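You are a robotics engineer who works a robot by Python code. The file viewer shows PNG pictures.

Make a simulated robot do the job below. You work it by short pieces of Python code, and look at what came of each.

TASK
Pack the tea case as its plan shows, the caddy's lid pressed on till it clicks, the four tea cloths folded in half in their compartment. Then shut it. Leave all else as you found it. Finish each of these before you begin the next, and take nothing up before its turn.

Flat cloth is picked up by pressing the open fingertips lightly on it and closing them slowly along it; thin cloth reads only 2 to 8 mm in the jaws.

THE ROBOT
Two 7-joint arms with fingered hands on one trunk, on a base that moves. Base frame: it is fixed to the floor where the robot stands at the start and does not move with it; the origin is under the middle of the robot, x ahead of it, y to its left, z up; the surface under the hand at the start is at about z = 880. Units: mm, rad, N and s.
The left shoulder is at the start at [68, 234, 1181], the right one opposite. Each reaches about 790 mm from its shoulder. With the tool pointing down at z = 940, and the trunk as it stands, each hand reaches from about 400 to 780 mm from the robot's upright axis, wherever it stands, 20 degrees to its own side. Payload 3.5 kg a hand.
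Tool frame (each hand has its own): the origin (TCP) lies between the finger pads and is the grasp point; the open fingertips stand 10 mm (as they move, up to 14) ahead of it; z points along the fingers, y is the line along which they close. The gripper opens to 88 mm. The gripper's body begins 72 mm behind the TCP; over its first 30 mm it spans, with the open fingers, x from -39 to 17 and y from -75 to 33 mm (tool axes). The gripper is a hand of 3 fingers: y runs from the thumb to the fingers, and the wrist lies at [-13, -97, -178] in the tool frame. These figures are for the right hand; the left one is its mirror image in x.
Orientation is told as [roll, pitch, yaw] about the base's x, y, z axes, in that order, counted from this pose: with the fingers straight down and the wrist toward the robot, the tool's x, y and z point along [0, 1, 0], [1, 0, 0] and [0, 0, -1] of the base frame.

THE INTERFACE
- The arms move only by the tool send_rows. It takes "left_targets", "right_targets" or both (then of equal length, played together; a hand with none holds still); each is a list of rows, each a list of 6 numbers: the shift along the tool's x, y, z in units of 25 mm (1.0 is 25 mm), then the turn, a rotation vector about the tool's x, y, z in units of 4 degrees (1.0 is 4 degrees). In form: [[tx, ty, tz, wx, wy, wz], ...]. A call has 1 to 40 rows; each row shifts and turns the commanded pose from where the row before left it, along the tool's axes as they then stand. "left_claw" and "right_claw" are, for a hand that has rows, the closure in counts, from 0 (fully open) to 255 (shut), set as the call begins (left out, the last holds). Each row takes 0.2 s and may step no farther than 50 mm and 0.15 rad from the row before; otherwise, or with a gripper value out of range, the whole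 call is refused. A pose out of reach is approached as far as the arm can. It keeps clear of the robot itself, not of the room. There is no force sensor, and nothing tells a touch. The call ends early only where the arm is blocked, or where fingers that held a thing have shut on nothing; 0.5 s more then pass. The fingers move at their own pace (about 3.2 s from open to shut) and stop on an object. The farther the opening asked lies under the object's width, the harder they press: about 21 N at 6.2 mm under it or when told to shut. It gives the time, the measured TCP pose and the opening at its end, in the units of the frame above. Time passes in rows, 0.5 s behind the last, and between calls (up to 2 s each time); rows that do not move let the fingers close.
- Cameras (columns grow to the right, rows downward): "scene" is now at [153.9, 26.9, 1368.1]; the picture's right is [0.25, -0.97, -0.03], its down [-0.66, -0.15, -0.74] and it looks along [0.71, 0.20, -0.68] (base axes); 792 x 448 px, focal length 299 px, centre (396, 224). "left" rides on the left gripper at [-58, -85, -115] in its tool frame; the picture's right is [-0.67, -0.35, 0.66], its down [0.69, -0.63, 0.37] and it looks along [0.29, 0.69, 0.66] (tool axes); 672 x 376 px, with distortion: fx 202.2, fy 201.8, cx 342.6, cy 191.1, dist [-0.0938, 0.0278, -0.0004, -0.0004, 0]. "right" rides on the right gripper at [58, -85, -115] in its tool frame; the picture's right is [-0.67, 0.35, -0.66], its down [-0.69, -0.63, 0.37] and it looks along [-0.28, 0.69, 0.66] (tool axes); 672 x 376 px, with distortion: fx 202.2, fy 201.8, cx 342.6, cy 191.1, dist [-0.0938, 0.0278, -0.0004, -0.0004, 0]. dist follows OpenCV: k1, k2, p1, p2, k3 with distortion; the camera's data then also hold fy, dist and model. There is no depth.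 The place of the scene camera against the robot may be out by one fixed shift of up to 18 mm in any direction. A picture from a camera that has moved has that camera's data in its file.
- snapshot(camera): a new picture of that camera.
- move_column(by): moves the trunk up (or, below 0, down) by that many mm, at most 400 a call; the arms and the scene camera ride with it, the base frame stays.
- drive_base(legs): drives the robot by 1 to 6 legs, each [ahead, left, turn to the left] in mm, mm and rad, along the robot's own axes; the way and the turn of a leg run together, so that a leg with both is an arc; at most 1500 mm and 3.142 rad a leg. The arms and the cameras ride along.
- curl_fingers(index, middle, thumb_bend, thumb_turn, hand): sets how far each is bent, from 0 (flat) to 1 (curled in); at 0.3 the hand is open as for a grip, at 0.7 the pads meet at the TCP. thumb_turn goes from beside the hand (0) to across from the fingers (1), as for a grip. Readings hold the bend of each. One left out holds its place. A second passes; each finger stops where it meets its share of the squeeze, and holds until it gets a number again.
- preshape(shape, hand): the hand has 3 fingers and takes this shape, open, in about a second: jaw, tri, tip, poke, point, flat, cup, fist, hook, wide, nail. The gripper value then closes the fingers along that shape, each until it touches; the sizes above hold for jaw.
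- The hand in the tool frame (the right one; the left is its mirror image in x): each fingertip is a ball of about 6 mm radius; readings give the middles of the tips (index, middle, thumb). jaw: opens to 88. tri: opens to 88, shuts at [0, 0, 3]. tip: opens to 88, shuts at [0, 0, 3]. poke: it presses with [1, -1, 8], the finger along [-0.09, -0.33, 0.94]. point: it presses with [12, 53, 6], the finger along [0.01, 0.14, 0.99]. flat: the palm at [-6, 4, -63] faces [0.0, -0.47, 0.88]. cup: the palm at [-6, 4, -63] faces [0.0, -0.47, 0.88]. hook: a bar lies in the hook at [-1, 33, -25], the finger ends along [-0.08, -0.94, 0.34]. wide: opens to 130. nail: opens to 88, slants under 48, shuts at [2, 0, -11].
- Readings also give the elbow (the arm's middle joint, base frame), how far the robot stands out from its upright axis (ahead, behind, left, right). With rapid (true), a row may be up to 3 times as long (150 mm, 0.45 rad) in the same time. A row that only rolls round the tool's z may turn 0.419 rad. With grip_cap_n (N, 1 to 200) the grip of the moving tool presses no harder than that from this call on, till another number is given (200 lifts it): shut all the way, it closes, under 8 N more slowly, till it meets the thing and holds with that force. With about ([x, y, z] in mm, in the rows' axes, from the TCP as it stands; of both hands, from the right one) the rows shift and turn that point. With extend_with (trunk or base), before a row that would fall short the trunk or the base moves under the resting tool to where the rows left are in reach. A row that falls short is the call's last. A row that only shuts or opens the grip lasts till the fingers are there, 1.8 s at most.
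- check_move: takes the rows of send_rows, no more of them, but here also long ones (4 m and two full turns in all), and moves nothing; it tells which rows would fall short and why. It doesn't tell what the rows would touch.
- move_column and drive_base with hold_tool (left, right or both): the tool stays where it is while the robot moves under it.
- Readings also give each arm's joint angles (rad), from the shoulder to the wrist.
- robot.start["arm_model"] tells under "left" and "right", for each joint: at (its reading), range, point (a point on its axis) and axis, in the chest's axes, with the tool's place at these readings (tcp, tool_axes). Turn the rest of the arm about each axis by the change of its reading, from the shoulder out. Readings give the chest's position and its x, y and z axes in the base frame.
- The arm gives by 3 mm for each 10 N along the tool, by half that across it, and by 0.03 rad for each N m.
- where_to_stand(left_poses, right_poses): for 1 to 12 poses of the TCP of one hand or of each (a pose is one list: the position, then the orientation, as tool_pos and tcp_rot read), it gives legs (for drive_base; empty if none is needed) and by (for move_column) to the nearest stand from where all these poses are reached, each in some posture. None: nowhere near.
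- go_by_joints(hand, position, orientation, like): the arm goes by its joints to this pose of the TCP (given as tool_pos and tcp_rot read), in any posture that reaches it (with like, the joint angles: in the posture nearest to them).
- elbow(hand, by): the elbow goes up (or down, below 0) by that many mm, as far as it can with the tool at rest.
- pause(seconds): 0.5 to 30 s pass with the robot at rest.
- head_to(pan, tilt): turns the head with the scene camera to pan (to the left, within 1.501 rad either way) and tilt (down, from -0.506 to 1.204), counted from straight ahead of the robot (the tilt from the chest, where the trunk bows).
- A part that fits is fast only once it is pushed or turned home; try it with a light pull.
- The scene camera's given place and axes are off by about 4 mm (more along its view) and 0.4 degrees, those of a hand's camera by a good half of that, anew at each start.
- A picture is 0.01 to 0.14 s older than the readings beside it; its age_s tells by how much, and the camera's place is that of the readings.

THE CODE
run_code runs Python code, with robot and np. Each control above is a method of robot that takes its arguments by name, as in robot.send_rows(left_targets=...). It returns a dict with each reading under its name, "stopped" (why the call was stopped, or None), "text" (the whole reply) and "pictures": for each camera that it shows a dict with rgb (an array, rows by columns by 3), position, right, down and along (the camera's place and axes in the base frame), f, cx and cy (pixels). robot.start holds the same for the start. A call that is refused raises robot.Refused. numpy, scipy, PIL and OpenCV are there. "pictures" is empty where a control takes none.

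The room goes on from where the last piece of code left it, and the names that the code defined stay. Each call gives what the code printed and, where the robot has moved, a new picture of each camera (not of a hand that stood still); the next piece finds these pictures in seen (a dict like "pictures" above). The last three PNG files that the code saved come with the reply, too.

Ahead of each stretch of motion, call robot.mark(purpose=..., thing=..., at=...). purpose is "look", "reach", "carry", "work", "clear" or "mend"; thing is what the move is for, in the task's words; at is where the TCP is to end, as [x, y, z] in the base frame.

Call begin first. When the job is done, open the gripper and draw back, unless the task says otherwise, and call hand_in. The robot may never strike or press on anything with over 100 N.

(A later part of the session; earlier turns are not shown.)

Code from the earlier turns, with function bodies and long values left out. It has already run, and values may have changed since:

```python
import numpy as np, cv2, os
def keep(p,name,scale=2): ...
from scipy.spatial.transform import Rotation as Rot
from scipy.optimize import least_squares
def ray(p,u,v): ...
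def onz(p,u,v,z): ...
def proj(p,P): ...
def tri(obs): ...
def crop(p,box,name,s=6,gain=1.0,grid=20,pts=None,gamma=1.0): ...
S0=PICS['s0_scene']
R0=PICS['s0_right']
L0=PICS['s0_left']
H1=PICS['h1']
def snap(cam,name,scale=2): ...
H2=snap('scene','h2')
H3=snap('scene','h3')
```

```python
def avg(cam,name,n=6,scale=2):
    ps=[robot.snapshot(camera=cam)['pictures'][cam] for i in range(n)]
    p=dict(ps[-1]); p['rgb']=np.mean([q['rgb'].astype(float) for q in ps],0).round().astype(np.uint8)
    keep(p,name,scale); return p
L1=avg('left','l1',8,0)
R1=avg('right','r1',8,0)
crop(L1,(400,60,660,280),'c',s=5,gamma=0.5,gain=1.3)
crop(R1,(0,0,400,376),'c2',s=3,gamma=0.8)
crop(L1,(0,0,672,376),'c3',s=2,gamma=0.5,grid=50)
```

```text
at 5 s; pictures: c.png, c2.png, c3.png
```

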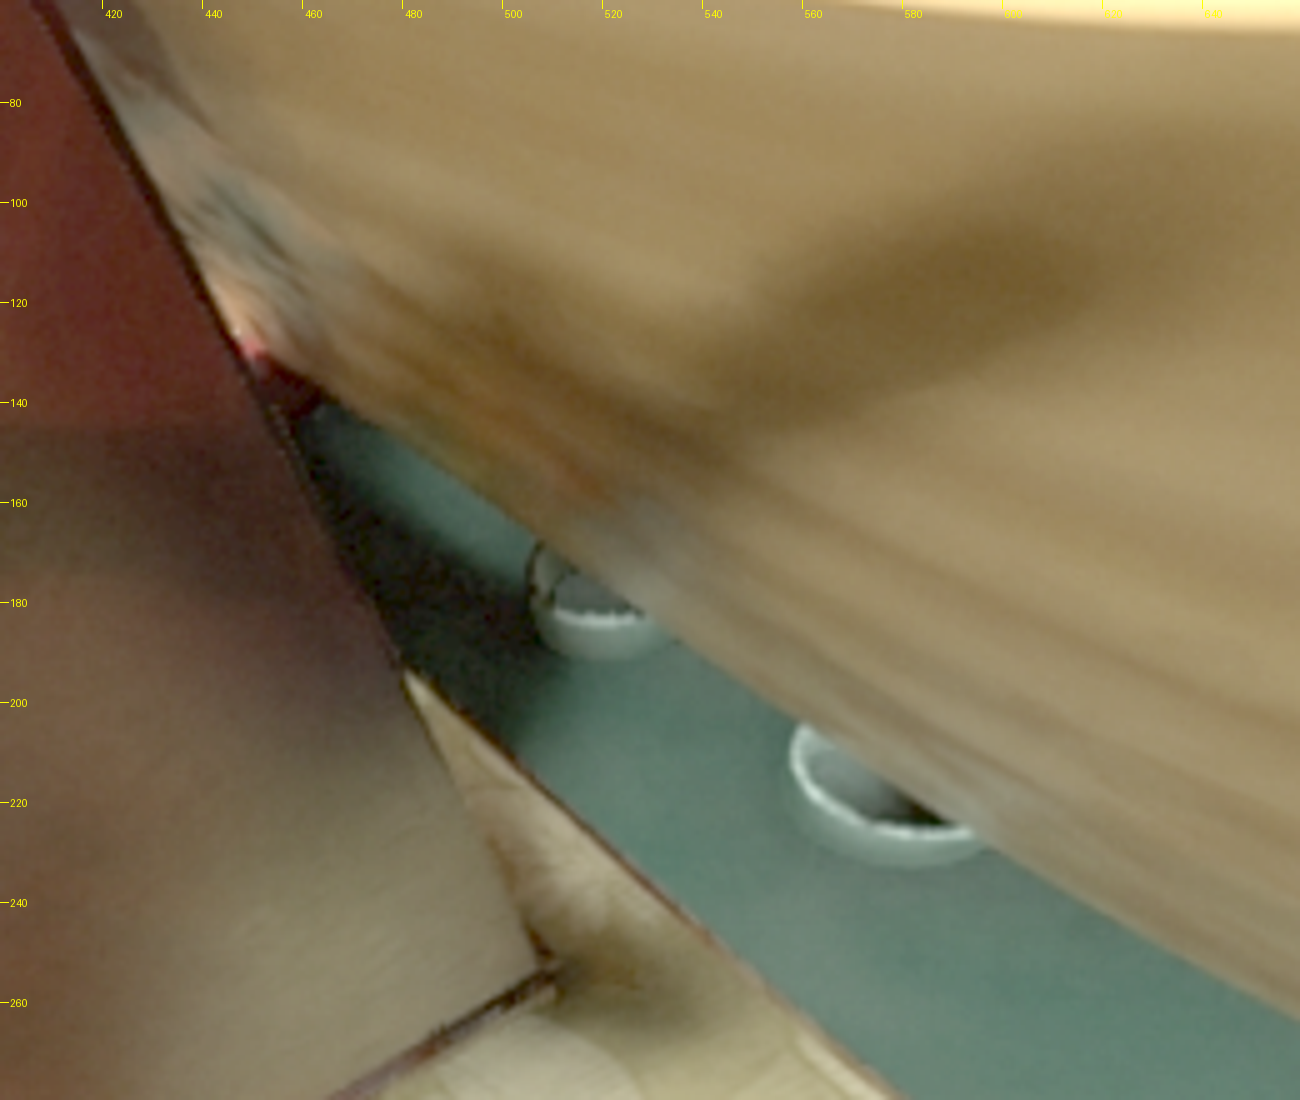

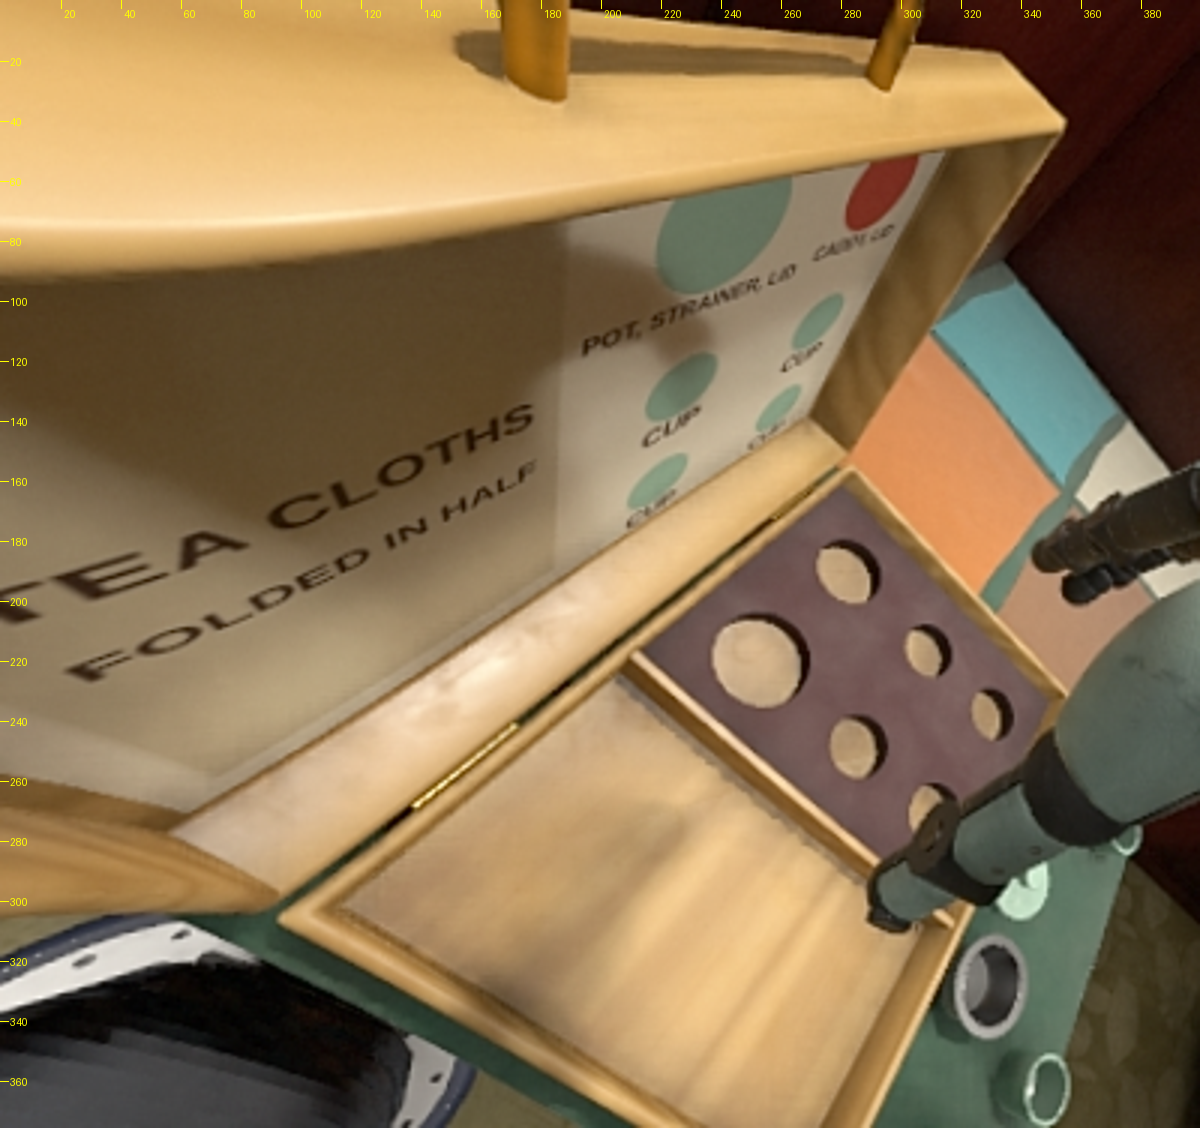

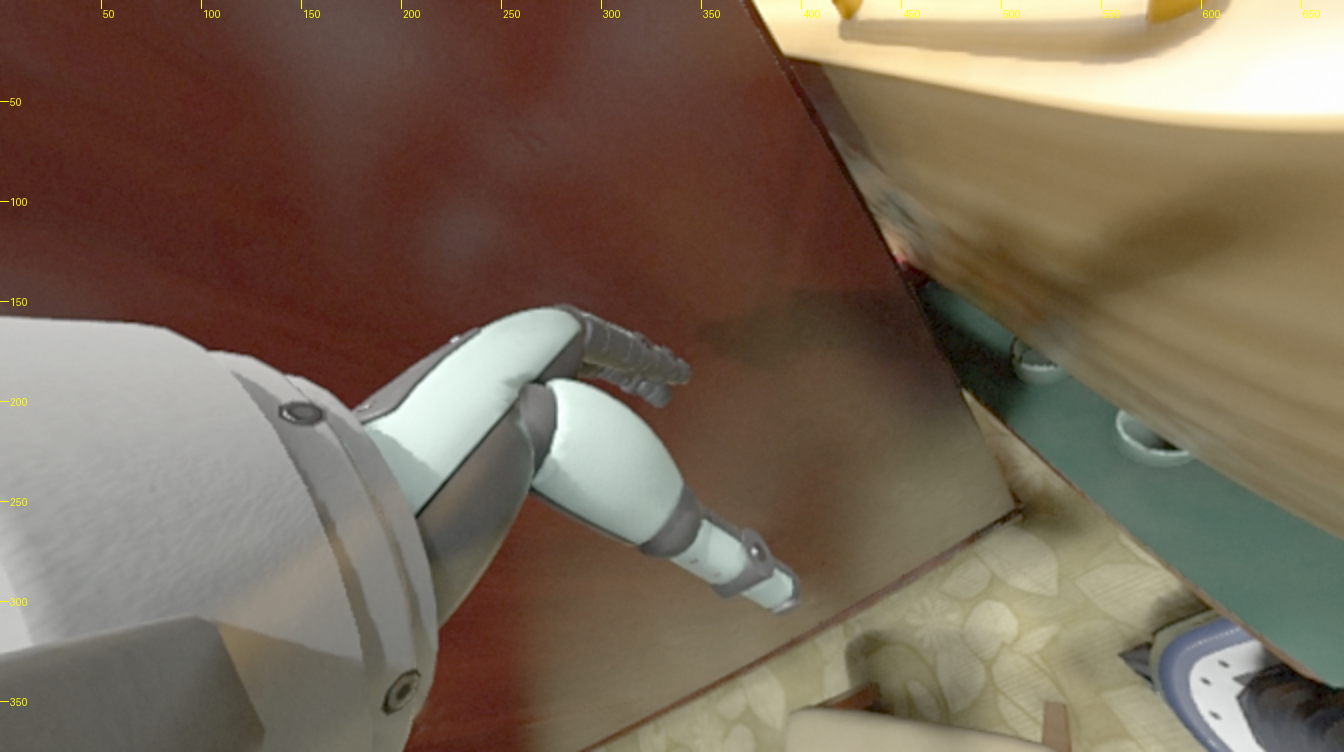

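```python
R_DOWN=np.array([[0,1,0],[1,0,0],[0,0,-1]],float).T   # columns = tool axes in base
def Rm(rpy): return Rot.from_euler('xyz',rpy).as_matrix()@R_DOWN
def rpy_of(R): return Rot.from_matrix(R@R_DOWN.T).as_euler('xyz')
def tips(r,h):
    return np.array(r[h+'_tool_pos'])+(Rm(r[h+'_tcp_rot'])@np.array(r[h+'_fingertips']).T).T
ST=robot.start
tp=np.vstack([tips(ST,'left'),tips(ST,'right')]); print(tp)
print(proj(S0,tp)); print(proj(H1,tp)); print(proj(H3,tp)); print(proj(L1,tp[:3]),proj(R1,tp[3:]))
crop(S0,(220,70,330,170),'c',s=8,gamma=0.6,grid=10,pts=proj(S0,tp))
crop(S0,(570,110,680,240),'c2',s=8,gamma=0.6,grid=10,pts=proj(S0,tp))
crop(H1,(250,0,350,100),'c3',s=8,gamma=0.6,grid=10,pts=proj(H1,tp))
```

```text
[[ 477.595  235.295 1205.713]
 [ 479.295  249.695 1205.381]
 [ 379.299  240.399 1207.699]
 [ 445.085  -79.156 1216.49 ]
 [ 445.629  -93.755 1216.119]
 [ 345.399  -83.853 1217.699]]
[[305.183 126.191]
 [295.741 124.966]
 [256.349 164.389]
 [583.799 156.568]
 [600.356 158.194]
 [618.632 225.253]]
[[-178.434   98.968]
 [-206.645  102.368]
 [-296.31   198.825]
 [ 281.715   36.899]
 [ 297.451   34.782]
 [ 319.409   92.388]]
[[ 592.21    -2.372]
 [ 580.066   -5.943]
 [ 525.531   29.771]
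 [1222.431  167.298]
 [1288.119  185.244]
 [1263.037  319.881]]
[[336.669 184.844]
 [326.209 194.407]
 [383.071 289.618]] [[350.015 186.61 ]
 [360.069 197.134]
 [301.875 293.359]]
at 5 s; pictures: c.png, c2.png, c3.png
```

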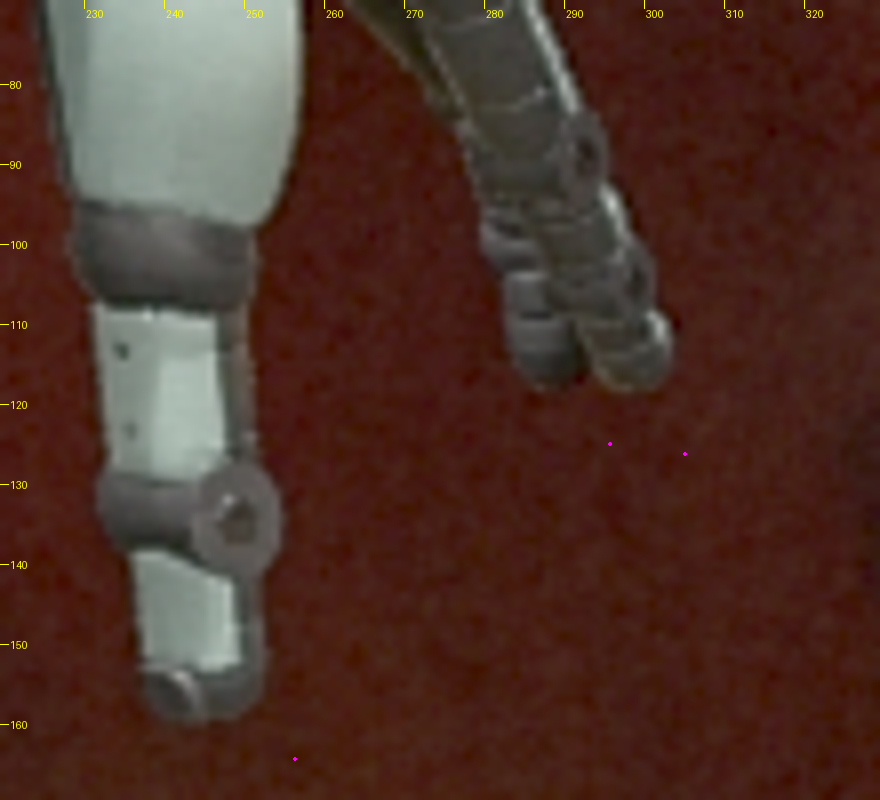

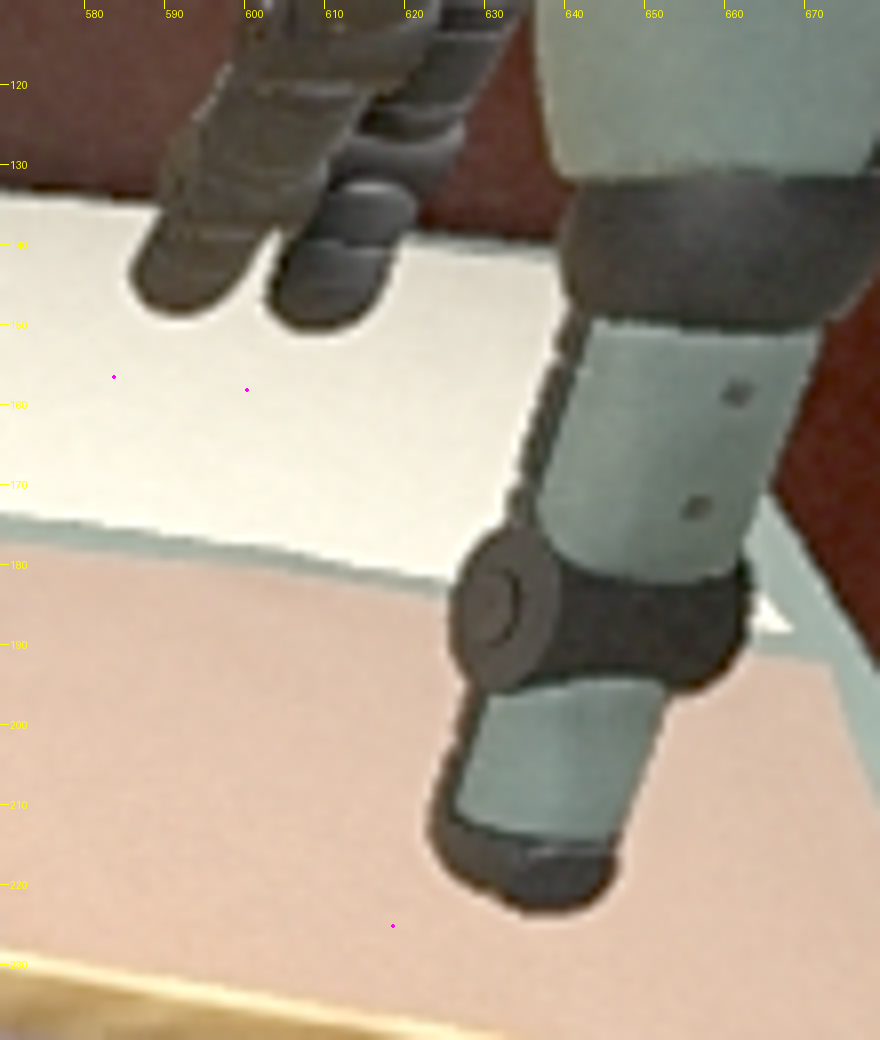

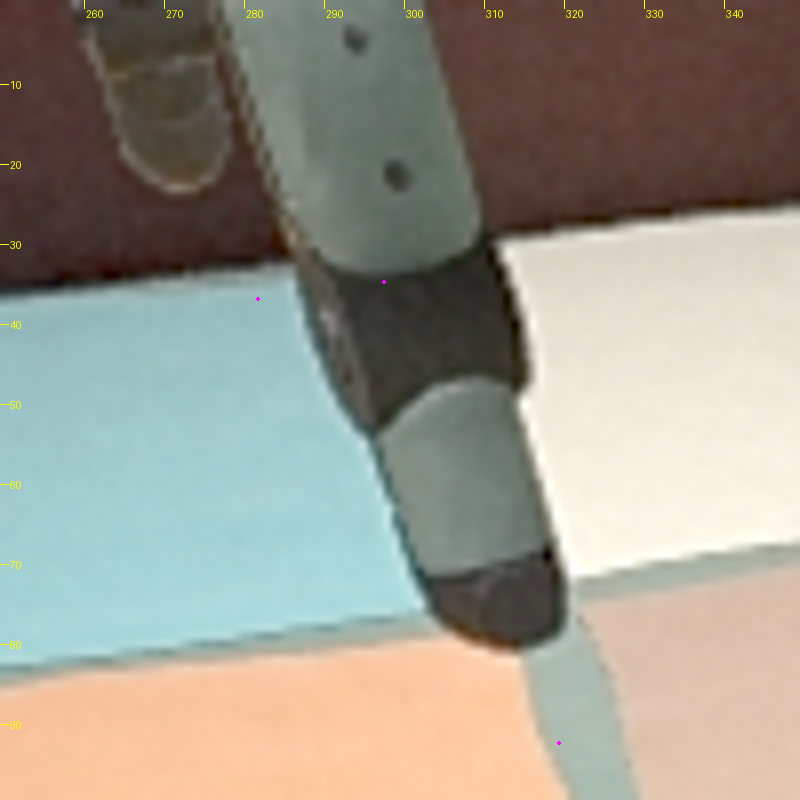

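```python
crop(S0,(330,40,690,448),'c',s=3,grid=20)
crop(H1,(200,90,580,400),'c2',s=4,grid=20)
crop(H3,(480,0,792,448),'c3',s=3,grid=20,gamma=0.8)
```

```text
at 5 s; pictures: c.png, c2.png, c3.png
```

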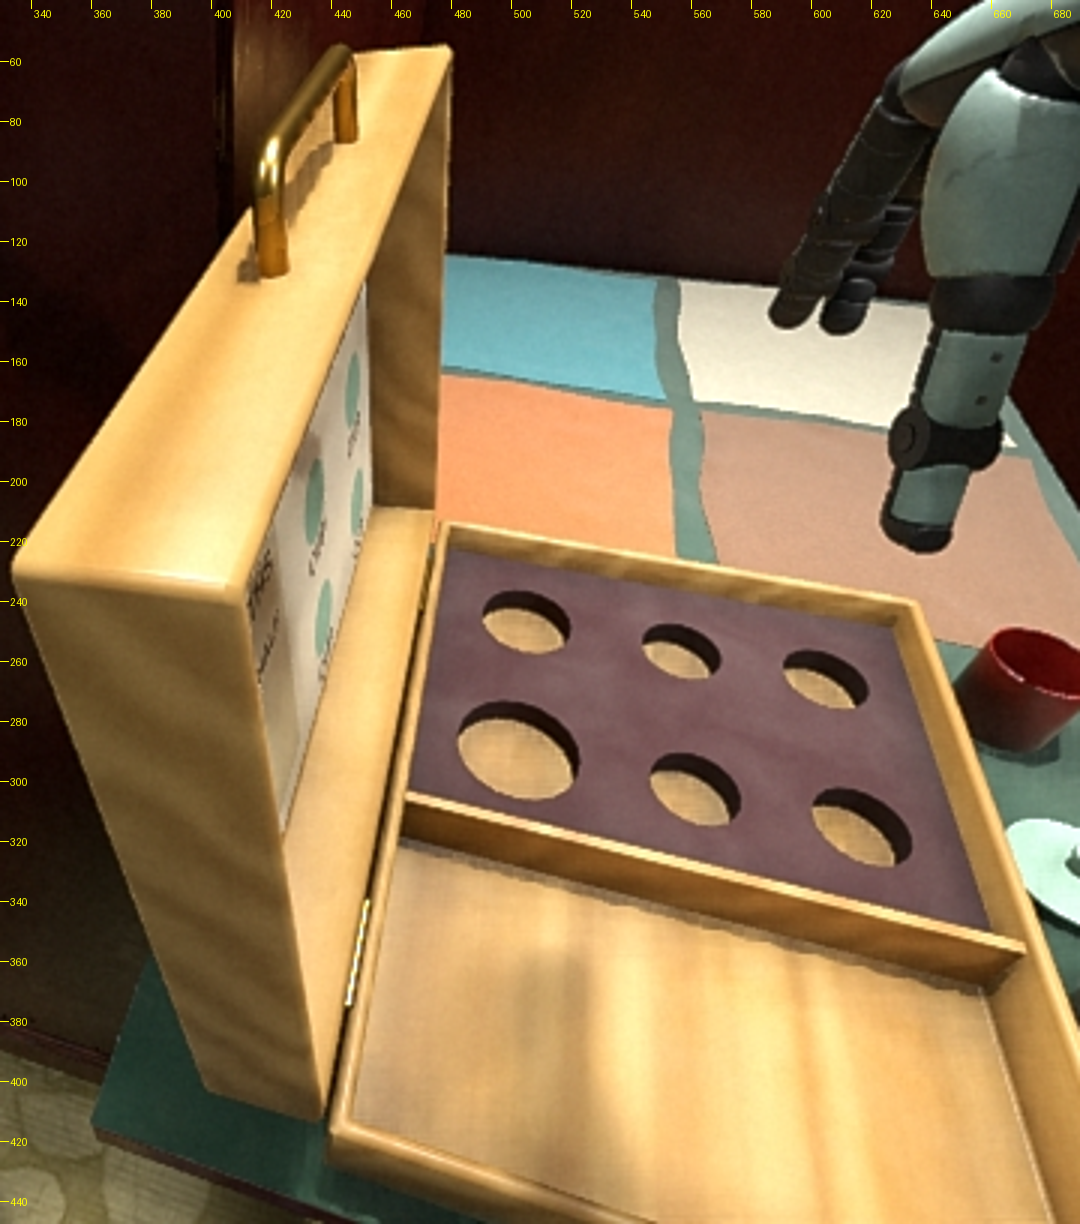

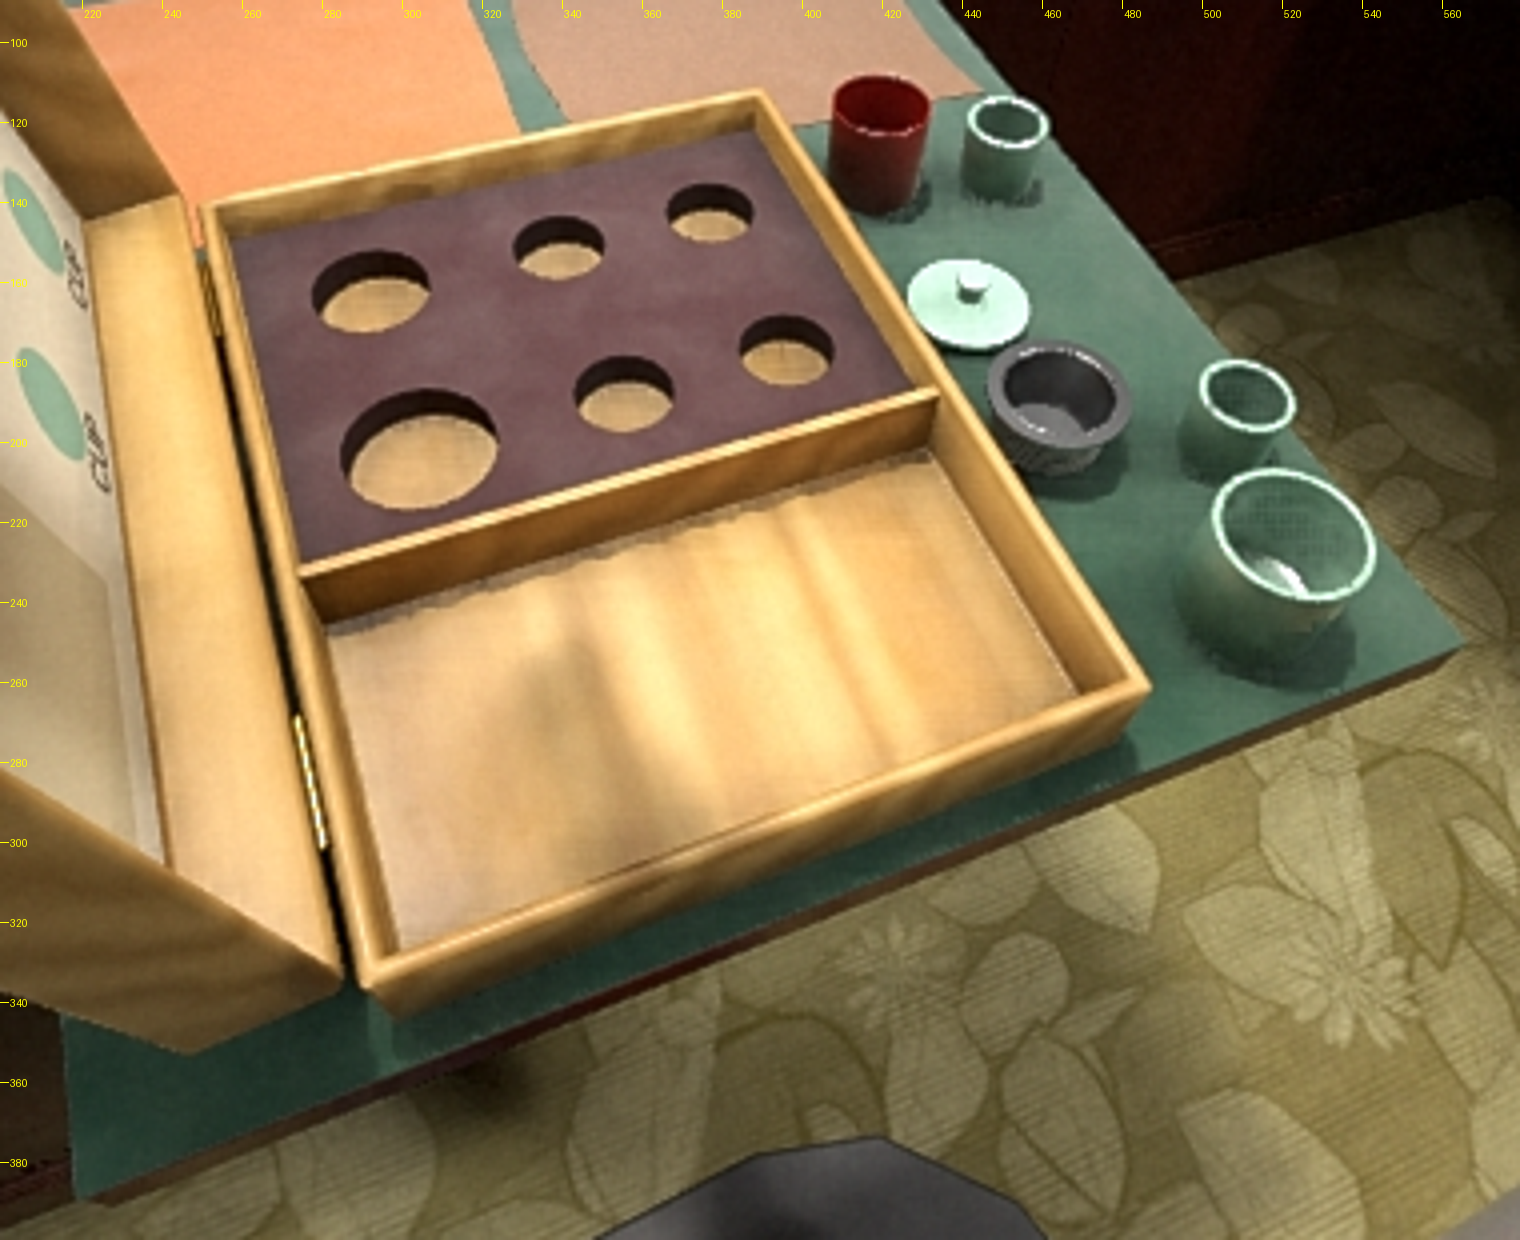

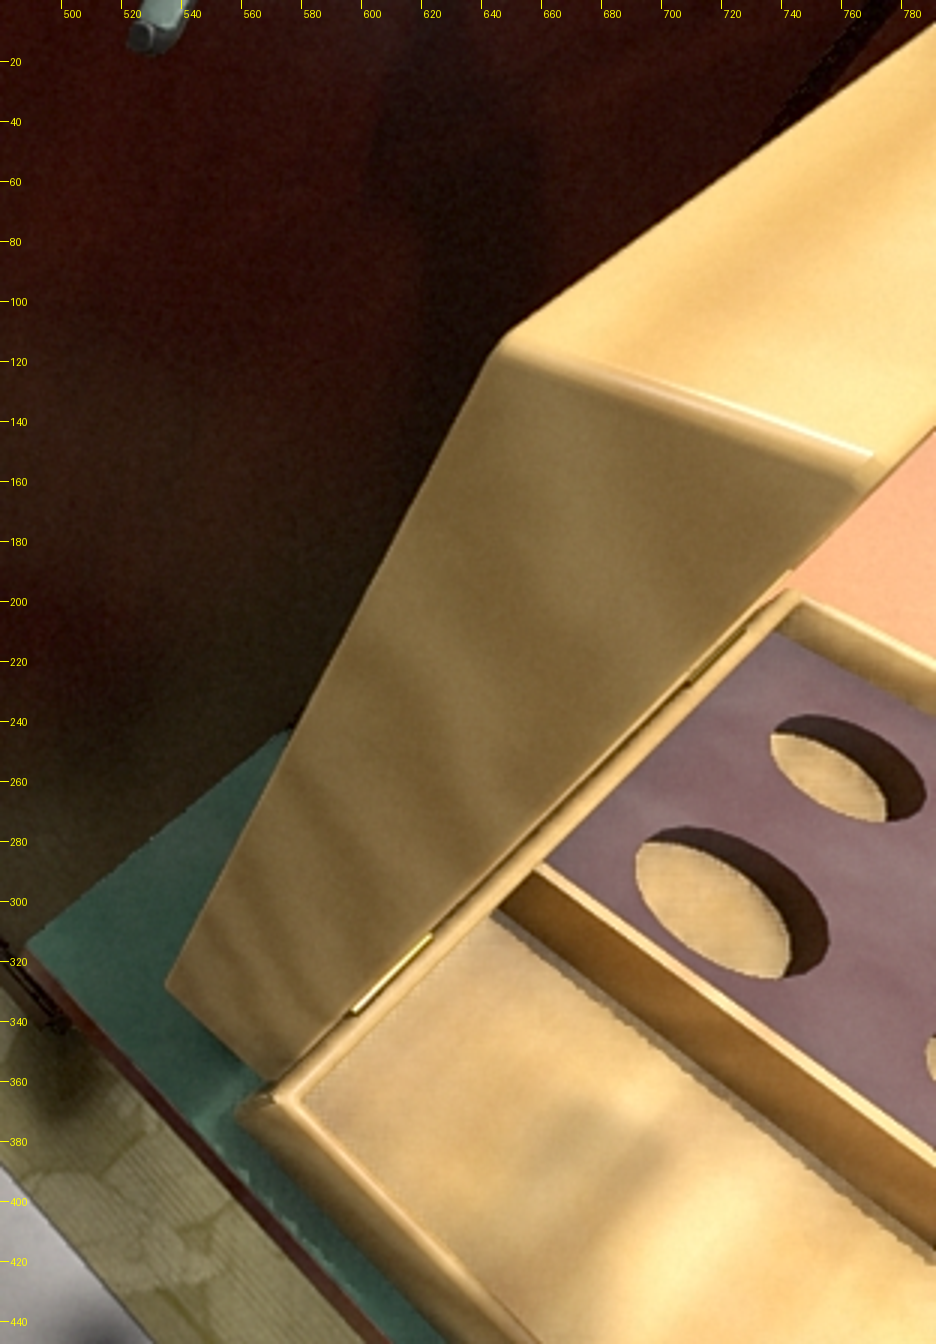

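```python
OB={
'S0':dict(fl=(476.5,213.5),fr=(635.5,239.5),dl=(464.8,305.2),dr=(670.8,354.8),h0=(451.8,339.5),h1=(445.5,374.2),lbb=(398.2,402.8),lbf=(436.8,412.5),tnl=(360.2,413.5),ltb=(333.5,227.8),ltf=(411.2,236.8),ltff=(480.2,54.8),hn=(420.2,128.8),hf=(444.8,85.5),lic=(453.5,208.2),pot=(502.2,289.5),cad=(504.8,246.8),c1=(556.5,256.5),c2=(604.8,265.8),c3=(561.2,302.5),c4=(616.8,315.2),
   T0=(298,113),T1=(288,112.5),T2=(244,153.5),T3=(592,142.5),T4=(609.5,144),T5=(636,214.5),strn=(724,384),knob=(693,325),pink=(713,266)),
'H1':dict(fl=(250.3,140.5),fr=(390,111.5),nr=(487.5,261),nl=(289.8,335.8),dl=(274.5,232.8),dr=(434,188.3),h0=(273.8,268.3),h1=(280.5,301.8),lbb=(246.5,352.8),lbf=(285.5,334.5),tnl=(218.5,388.8),tnr=(565.5,251),lic=(220.5,144.5),pot=(304.5,201.8),cad=(292.3,162.3),c1=(339.3,151.3),c2=(377,142.5),c3=(355.5,187.8),c4=(396.3,177),T3=(271.5,16.5),T5=(312,72),strn=(464.5,188),knob=(442.7,160),ltf=(40,184),pink=(444.5,113),tfr=(379,22),cupR1=(511.3,188.5)),
'H2':dict(fr=(117,263),nr=(299,361.5),dr=(209.5,320),tnr=(365,301),c2=(111.3,305.3),c4=(155.5,333),c1=(47,347),c3=(94,381),strn=(246,301),knob=(212,282),tfr=(67,166),pink=(196,231.5),cupR1=(293,276)),
'H3':dict(fl=(742.8,195.5),dl=(658.8,288.8),h0=(623.5,310.8),h1=(597.2,337.2),lbb=(534.5,328.5),tnl=(487.8,314.8),nl=(570.2,365.2),ltb=(646.2,112.2),ltf=(772.8,153.5),pot=(723.5,300.2),cad=(762.5,255.5),T2=(531.2,10.5)),
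'R1':dict(fl=(282.8,154.8),nl=(91.8,305.2),dl=(210.2,217.8),dr=(317.2,306.8),h0=(171.8,241.2),h1=(137.2,268.2),lic=(268.8,138.8),ltff=(355.2,40.2),pot=(252.8,219.5),cad=(282.2,189.8),c1=(308.5,216.2),c2=(330.2,237.5),c3=(285.5,248.2),hn=(178.5,26.2),hf=(293.2,26.2),strn=(330,328.3),cupR1=(348.5,362.3)),
}
CAMS=dict(S0=S0,H1=H1,H2=H2,H3=H3,R1=R1)
def adj(p,shift=(0,0,0),cshift=(0,0,0),rot=(0,0,0)):
    q=dict(p); C=np.array([p['right'],p['down'],p['along']],float).T
    C2=C@Rot.from_rotvec(rot).as_matrix()
    q['position']=np.array(p['position'])+np.array(shift)+C@np.array(cshift)
    q['right'],q['down'],q['along']=C2.T
    return q
names=sorted({k for o in OB.values() for k in o if k[0]!='T'})
X0=np.array([tri([(CAMS[c],*OB[c][n]) for c in OB if n in OB[c]])[0] for n in names])
def unpack(x):
    cs={c:(adj(CAMS[c],x[0:3],x[3:6],x[6:9]) if c!='R1' else adj(CAMS[c],(0,0,0),x[9:12],x[12:15])) for c in CAMS}
    P=dict(zip(names,x[15:].reshape(-1,3)))
    for i in range(6): P['T%d'%i]=tp[i]
    return cs,P
def res(x):
    cs,P=unpack(x); out=[]
    for c in OB:
        for n,uv in OB[c].items():
            w=1/1.2 if n[0]=='T' or n in('ltb','ltf','hn','hf','ltff','nl','pink') else 1/0.5
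            out+=list((proj(cs[c],P[n])[0]-uv)*w)
    out+=list(x[0:3]/12)+list(x[3:6]/3)+list(x[6:9]/0.006)+list(x[9:12]/1.8)+list(x[12:15]/0.004)
    hz=np.array([P[n][2] for n in('pot','cad','c1','c2','c3','c4')]); out+=list((hz-hz.mean())/0.5)
    hz=np.array([P[n][2] for n in('fl','fr','nl','nr')]); out+=list((hz-hz.mean())/0.7)
    hz=np.array([P[n][2] for n in('tnl','tnr','tfr','pink')]); out+=list((hz-hz.mean())/1)
    return np.array(out)
sol=least_squares(res,np.r_[np.zeros(15),X0.ravel()],loss='soft_l1',x_scale='jac')
x=sol.x; print(x[:15], np.sqrt(np.mean(sol.fun**2)))
cs,P=unpack(x)
for n in names: print(n,P[n].round(1),[ (c,(proj(cs[c],P[n])[0]-OB[c][n]).round(1).tolist()) for c in OB if n in OB[c]])
for n in ['T%d'%i for i in range(6)]: print(n,[ (c,(proj(cs[c],P[n])[0]-OB[c][n]).round(1).tolist()) for c in OB if n in OB[c]])
```

```text
[  1.927   0.787 -13.757   2.266  -2.082   6.702  -0.004   0.001   0.001  -0.108   1.952   1.526  -0.005   0.001   0.003] 0.7594428265797719
c1 [ 589.4 -158.1  920.2] [('S0', [0.1, 0.2]), ('H1', [-0.3, 0.2]), ('H2', [-0.2, -0.3]), ('R1', [0.1, 0.2])]
c2 [ 585.7 -238.3  920.3] [('S0', [0.2, 0.0]), ('H1', [0.0, 0.0]), ('H2', [-0.0, 0.0]), ('R1', [-0.1, -0.1])]
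c3 [ 487.5 -153.   920.2] [('S0', [0.1, 0.2]), ('H1', [-0.1, 0.2]), ('H2', [-0.4, -0.3]), ('R1', [-0.1, 0.2])]
c4 [ 483.1 -232.5  920.3] [('S0', [0.1, 0.1]), ('H1', [-0.2, 0.1]), ('H2', [-0.1, -0.2])]
cad [594.3 -66.7 920.3] [('S0', [0.5, -0.1]), ('H1', [-0.1, -0.0]), ('H3', [-0.2, -0.2]), ('R1', [0.2, 0.3])]
cupR1 [ 366.  -408.   933.3] [('H1', [0.2, -0.1]), ('H2', [-0.1, 0.3]), ('R1', [0.1, -0.1])]
dl [436.6  -1.6 935.7] [('S0', [0.3, 0.1]), ('H1', [-0.1, 0.5]), ('H3', [0.1, -0.2]), ('R1', [0.1, -0.1])]
dr [ 423.9 -278.2  932.5] [('S0', [-0.3, 1.1]), ('H1', [-0.2, -0.8]), ('H2', [-0.0, -0.8]), ('R1', [-0.2, 0.1])]
fl [662.3  -6.7 937.2] [('S0', [0.4, -0.2]), ('H1', [-0.8, 0.5]), ('H3', [0.3, 0.4]), ('R1', [-0.2, -0.7])]
fr [ 648.4 -296.   937.5] [('S0', [-0.4, 0.3]), ('H1', [-0.1, 0.1]), ('H2', [0.1, -0.9])]
h0 [372.1  11.9 943.9] [('S0', [0.4, -0.2]), ('H1', [-0.3, 0.6]), ('H3', [0.1, 0.3]), ('R1', [0.0, -0.4])]
h1 [322.6  14.6 942.6] [('S0', [0.0, 0.9]), ('H1', [-0.1, -0.4]), ('H3', [-0.1, -0.4]), ('R1', [0.1, 0.2])]
hf [ 535.5   67.4 1230. ] [('S0', [-0.2, -0.4]), ('R1', [-0.2, 0.3])]
hn [ 414.1   73.  1231. ] [('S0', [0.1, 0.1]), ('R1', [0.0, -0.1])]
knob [ 502.7 -349.6  905.6] [('S0', [-0.0, -0.0]), ('H1', [0.1, -0.4]), ('H2', [0.1, 0.3])]
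lbb [277.5  66.3 939.6] [('S0', [0.2, 0.0]), ('H1', [-0.0, 0.1]), ('H3', [-0.0, -0.2])]
lbf [277.8  19.  943.1] [('S0', [0.1, -0.2]), ('H1', [0.0, 0.2])]
lic [657.8  41.6 947. ] [('S0', [0.4, -0.3]), ('H1', [0.1, 0.4]), ('R1', [-0.2, -0.4])]
ltb [ 282.1  101.8 1225.3] [('S0', [-0.2, -0.3]), ('H3', [0.1, 0.3])]
ltf [ 283.3   52.7 1227. ] [('S0', [0.2, -0.1]), ('H1', [-0.5, -2.6]), ('H3', [-0.4, 6.0])]
ltff [ 662.9   33.4 1233.7] [('S0', [-0.1, -0.6]), ('R1', [-0.3, 0.5])]
nl [275.2  15.4 937.5] [('H1', [0.2, 0.9]), ('H3', [0.0, -0.2]), ('R1', [0.3, -0.1])]
nr [ 259.6 -276.7  937.4] [('H1', [0.2, 0.6]), ('H2', [-0.4, -0.3])]
pink [ 661.5 -452.6  888.8] [('S0', [-0.1, -0.1]), ('H1', [-0.1, -1.1]), ('H2', [0.6, 0.8])]
pot [491.8 -61.4 920.4] [('S0', [0.4, 0.1]), ('H1', [0.1, 0.0]), ('H3', [-0.5, -0.3]), ('R1', [0.5, 0.1])]
strn [ 401.8 -330.5  930.7] [('S0', [-0.1, -0.9]), ('H1', [0.2, 0.2]), ('H2', [0.2, -0.3]), ('R1', [-0.5, 0.6])]
tfr [1176.2 -498.9  888.8] [('H1', [-1.3, -0.1]), ('H2', [0.3, -0.0])]
tnl [266.4 119.  888.8] [('S0', [-0.6, 0.2]), ('H1', [0.5, 0.1]), ('H3', [0.5, -0.7])]
tnr [ 235.2 -446.7  888.6] [('H1', [0.4, -0.4]), ('H2', [-0.1, 1.0])]
T0 [('S0', [0.2, 1.6])]
T1 [('S0', [0.3, 0.9])]
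T2 [('S0', [0.9, -0.7]), ('H3', [-1.7, -1.6])]
T3 [('S0', [0.9, 0.8]), ('H1', [0.9, -0.5])]
T4 [('S0', [1.2, 0.9])]
T5 [('S0', [-1.8, -0.8]), ('H1', [-0.2, 0.2])]
at 5 s; pictures: none, as the robot has not moved
```

```python
CAL=dict(scene=(x[0:3].copy(),x[3:6].copy(),x[6:9].copy()),right=(np.zeros(3),x[9:12].copy(),x[12:15].copy()),left=(np.zeros(3),np.zeros(3),np.zeros(3)))
def cal(p,cam): 
    return adj(p,*CAL[cam])
robot.mark(purpose='look',thing='the dishes',at=[395.7,-84.2,1218.7])
r=robot.head_to(pan=-0.55,tilt=0.72)
H4=avg('scene','h4',6)
H4c=cal(H4,'scene')
crop(H4,(370,120,570,320),'c',s=6,grid=10)
for uv in [(463,141),(455,142),(466,138),(450,130),(447,127)]:
    print(uv,onz(L1,*uv,888).round(),onz(L1,*uv,900).round())
print('orange',onz(cs['H1'],249,151,889), onz(cs['H1'],398,121,889))
print('base', [onz(cs['H1'],*uv,200).round() for uv in [(415,375),(385,379),(455,390),(490,440),(260,447)]])
```

```text
(463, 141) [629.  45. 888.] [621.  49. 900.]
(455, 142) [642.  57. 888.] [634.  60. 900.]
(466, 138) [630.  36. 888.] [622.  40. 900.]
(450, 130) [678.  39. 888.] [669.  43. 900.]
(447, 127) [691.  37. 888.] [682.  41. 900.]
orange [695.326   4.345 889.   ] [ 671.04  -329.717  889.   ]
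base [array([ 229., -225.,  200.]), array([ 262., -127.,  200.]), array([ 131., -326.,  200.]), array([ -32., -352.,  200.]), array([255., 284., 200.])]
at 7 s; pictures: scene, h4.png, c.png
```

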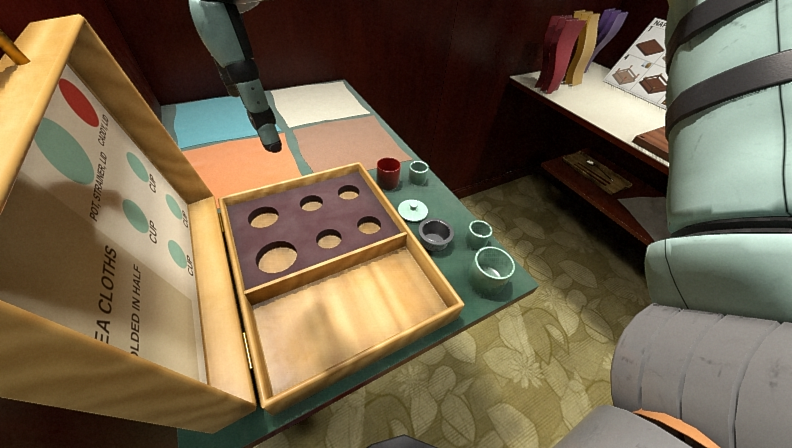

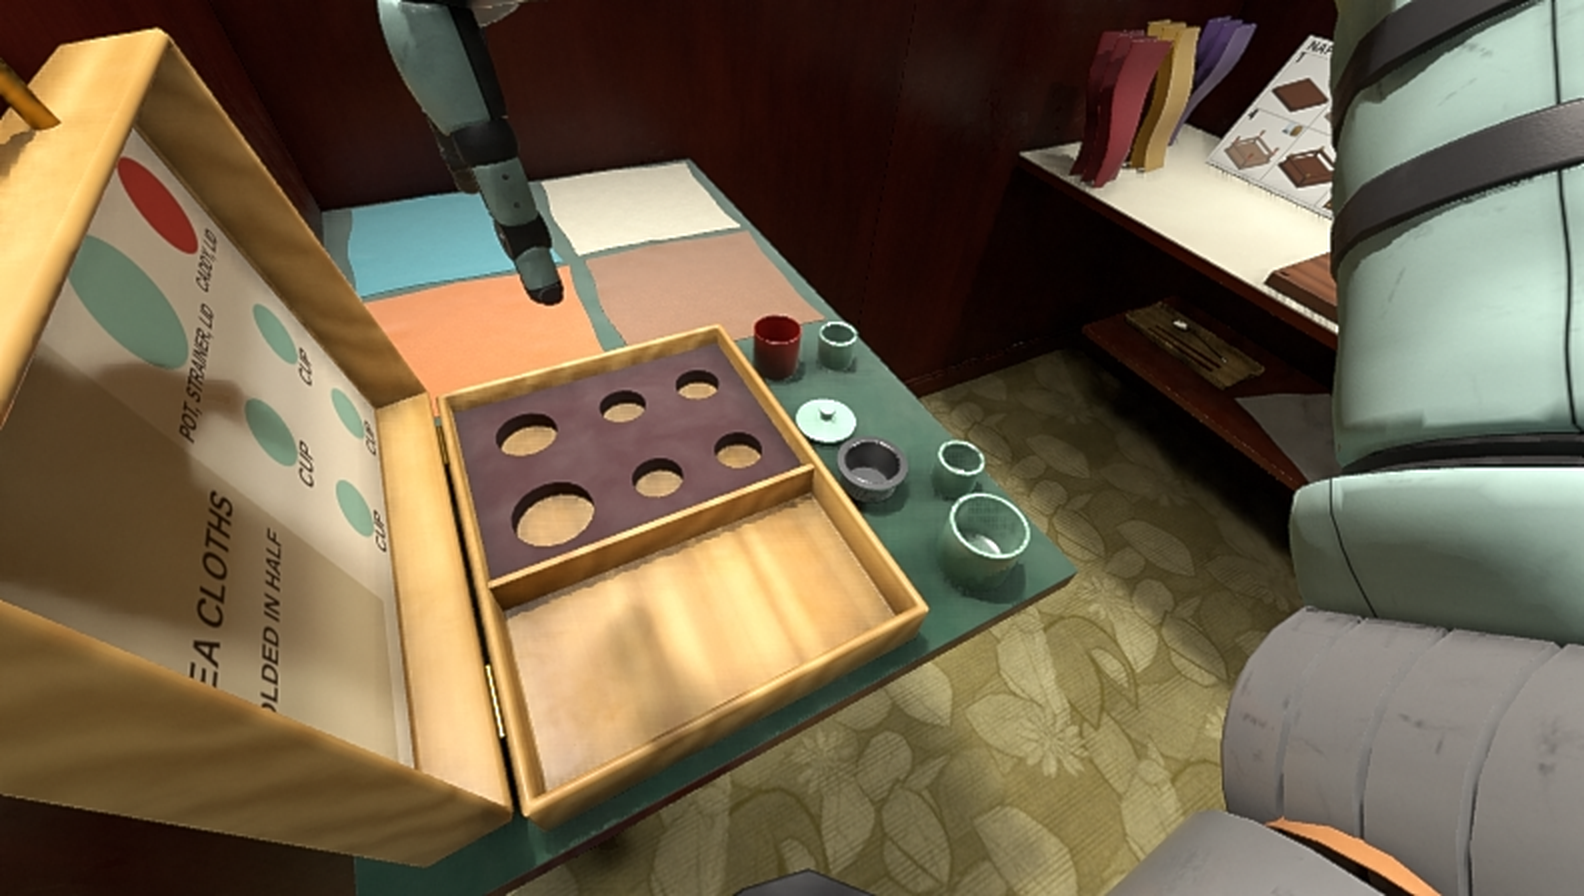

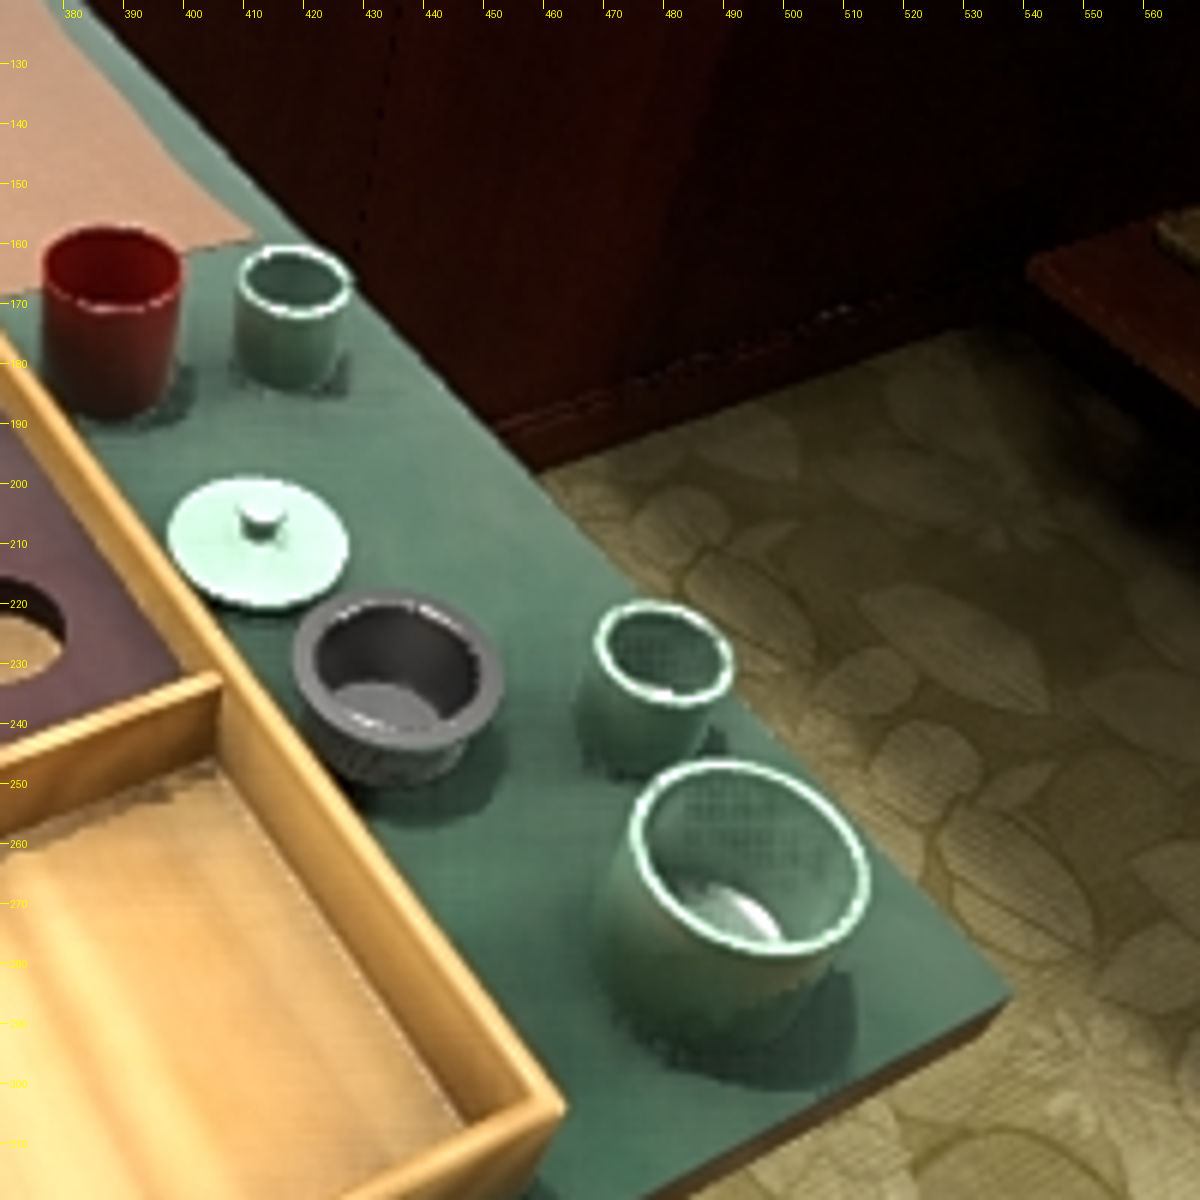

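```python
from scipy.ndimage import map_coordinates, gaussian_filter
def circ(c,r,n=60,a0=0,a1=2*np.pi):
    t=np.linspace(a0,a1,n,endpoint=False); return np.stack([c[0]+r*np.cos(t),c[1]+r*np.sin(t),np.full(n,c[2])],1)
def edge_pts(p,c,r,w=2.0,n=60,sig=0.6,sign=0,a0=0,a1=2*np.pi):
    img=gaussian_filter(p['rgb'].astype(float),(sig,sig,0))
    q=proj(p,circ(c,r,n,a0,a1)); q2=proj(p,circ(c,r+0.5,n,a0,a1))
    tg=proj(p,circ(c,r,n,a0+1e-3,a1+1e-3))-q; nr=np.stack([tg[:,1],-tg[:,0]],1); nr/=np.linalg.norm(nr,axis=1)[:,None]
    nr*=np.sign(np.sum(nr*(q2-q),1))[:,None]
    s=np.arange(-w,w+.01,0.1); out=[]
    for a,b in zip(q,nr):
        if not(3<a[0]<img.shape[1]-3 and 3<a[1]<img.shape[0]-3): continue
        pts=a+s[:,None]*b
        v=np.stack([map_coordinates(img[...,k],[pts[:,1],pts[:,0]],order=3,prefilter=False) for k in range(3)],1)
        g=np.gradient(v,0.1,axis=0)
        m=np.linalg.norm(g,axis=1) if sign==0 else sign*g.sum(1)/1.73
        i=np.argmax(m)
        if 0<i<len(s)-1 and m[i]>8: out.append(pts[i])
    return np.array(out)
def fit_circle(views,c,r,fixz=False,ws=(3,2,1.5),sign=0,fixr=False):
    v=np.r_[c,r].astype(float)
    for w in ws:
        E=[(p,edge_pts(p,v[:3],v[3],w,sign=sign)) for p in views]
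        RY=[(np.array(p['position']),np.array([ray(p,*e)[1] for e in E_])) for p,E_ in E if len(E_)]
        def f(u):
            z=c[2] if fixz else u[2]; rr=r if fixr else u[3]; o=[]
            for O,D in RY:
                X=O+D*((z-O[2])/D[:,2])[:,None]
                o+=list(np.hypot(X[:,0]-u[0],X[:,1]-u[1])-rr)
            return np.r_[o,1e-3*(u[2]-c[2]),1e-3*(u[3]-r)]
        s=least_squares(f,v,loss='cauchy',f_scale=0.6); v=s.x
    return v,np.median(np.abs(s.fun)),len(s.fun)
V=[cs['S0'],cs['H1'],cs['H2'],cs['H3'],H4c,cs['R1']]
HOLE={}
for n,r0 in dict(pot=36,cad=29,c1=24,c2=24,c3=24,c4=24).items():
    v,e,k=fit_circle(V,P[n],r0); HOLE[n]=v; print(n,v.round(1),round(e,2),k)
RIM={}
for n,(uv,z,r0) in dict(pot=((494.3,262.3),945,35),cup1=((480,228),932,22),cup2=((418.7,166.3),932,22),caddy=((388,164.2),945,26),strainer=((435.7,231),928,34),plid=((412.5,209.8),893,34)).items():
    c=onz(H4c,*uv,z); v,e,k=fit_circle(V,c,r0,sign=(-1 if n in('pot','cup1','cup2','plid') else 0)); RIM[n]=v; print(n,v.round(1),round(e,2),k)
pts=np.vstack([proj(H4c,circ(v[:3],v[3],40)) for v in list(RIM.values())+list(HOLE.values())]+[proj(H4c,circ([v[0],v[1],888],v[3],40)) for v in RIM.values()])
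crop(H4,(350,140,540,310),'c',s=7,grid=10,pts=pts)
```

```text
pot [495.3 -61.5 917.7  33.4] 0.19 303
cad [598.5 -67.  917.1  27.6] 0.25 287
c1 [ 593.3 -159.7  917.3   22.7] 0.24 297
c2 [ 588.9 -239.8  917.4   22.6] 0.28 296
c3 [ 490.2 -154.2  917.8   22.8] 0.18 292
c4 [ 485.5 -234.   918.3   22.7] 0.22 277
pot [ 291.1 -365.   948.2   32.8] 0.15 182
cup1 [ 365.8 -407.1  934.7   22.1] 0.42 231
cup2 [ 577.9 -410.8  933.8   22.7] 0.59 269
caddy [ 604.1 -345.5  945.    24.4] 0.6 240
strainer [ 405.5 -333.1  928.    33.1] 0.34 257
plid [ 493.9 -342.7  901.    31.7] 0.35 267
at 7 s; pictures: c.png
```

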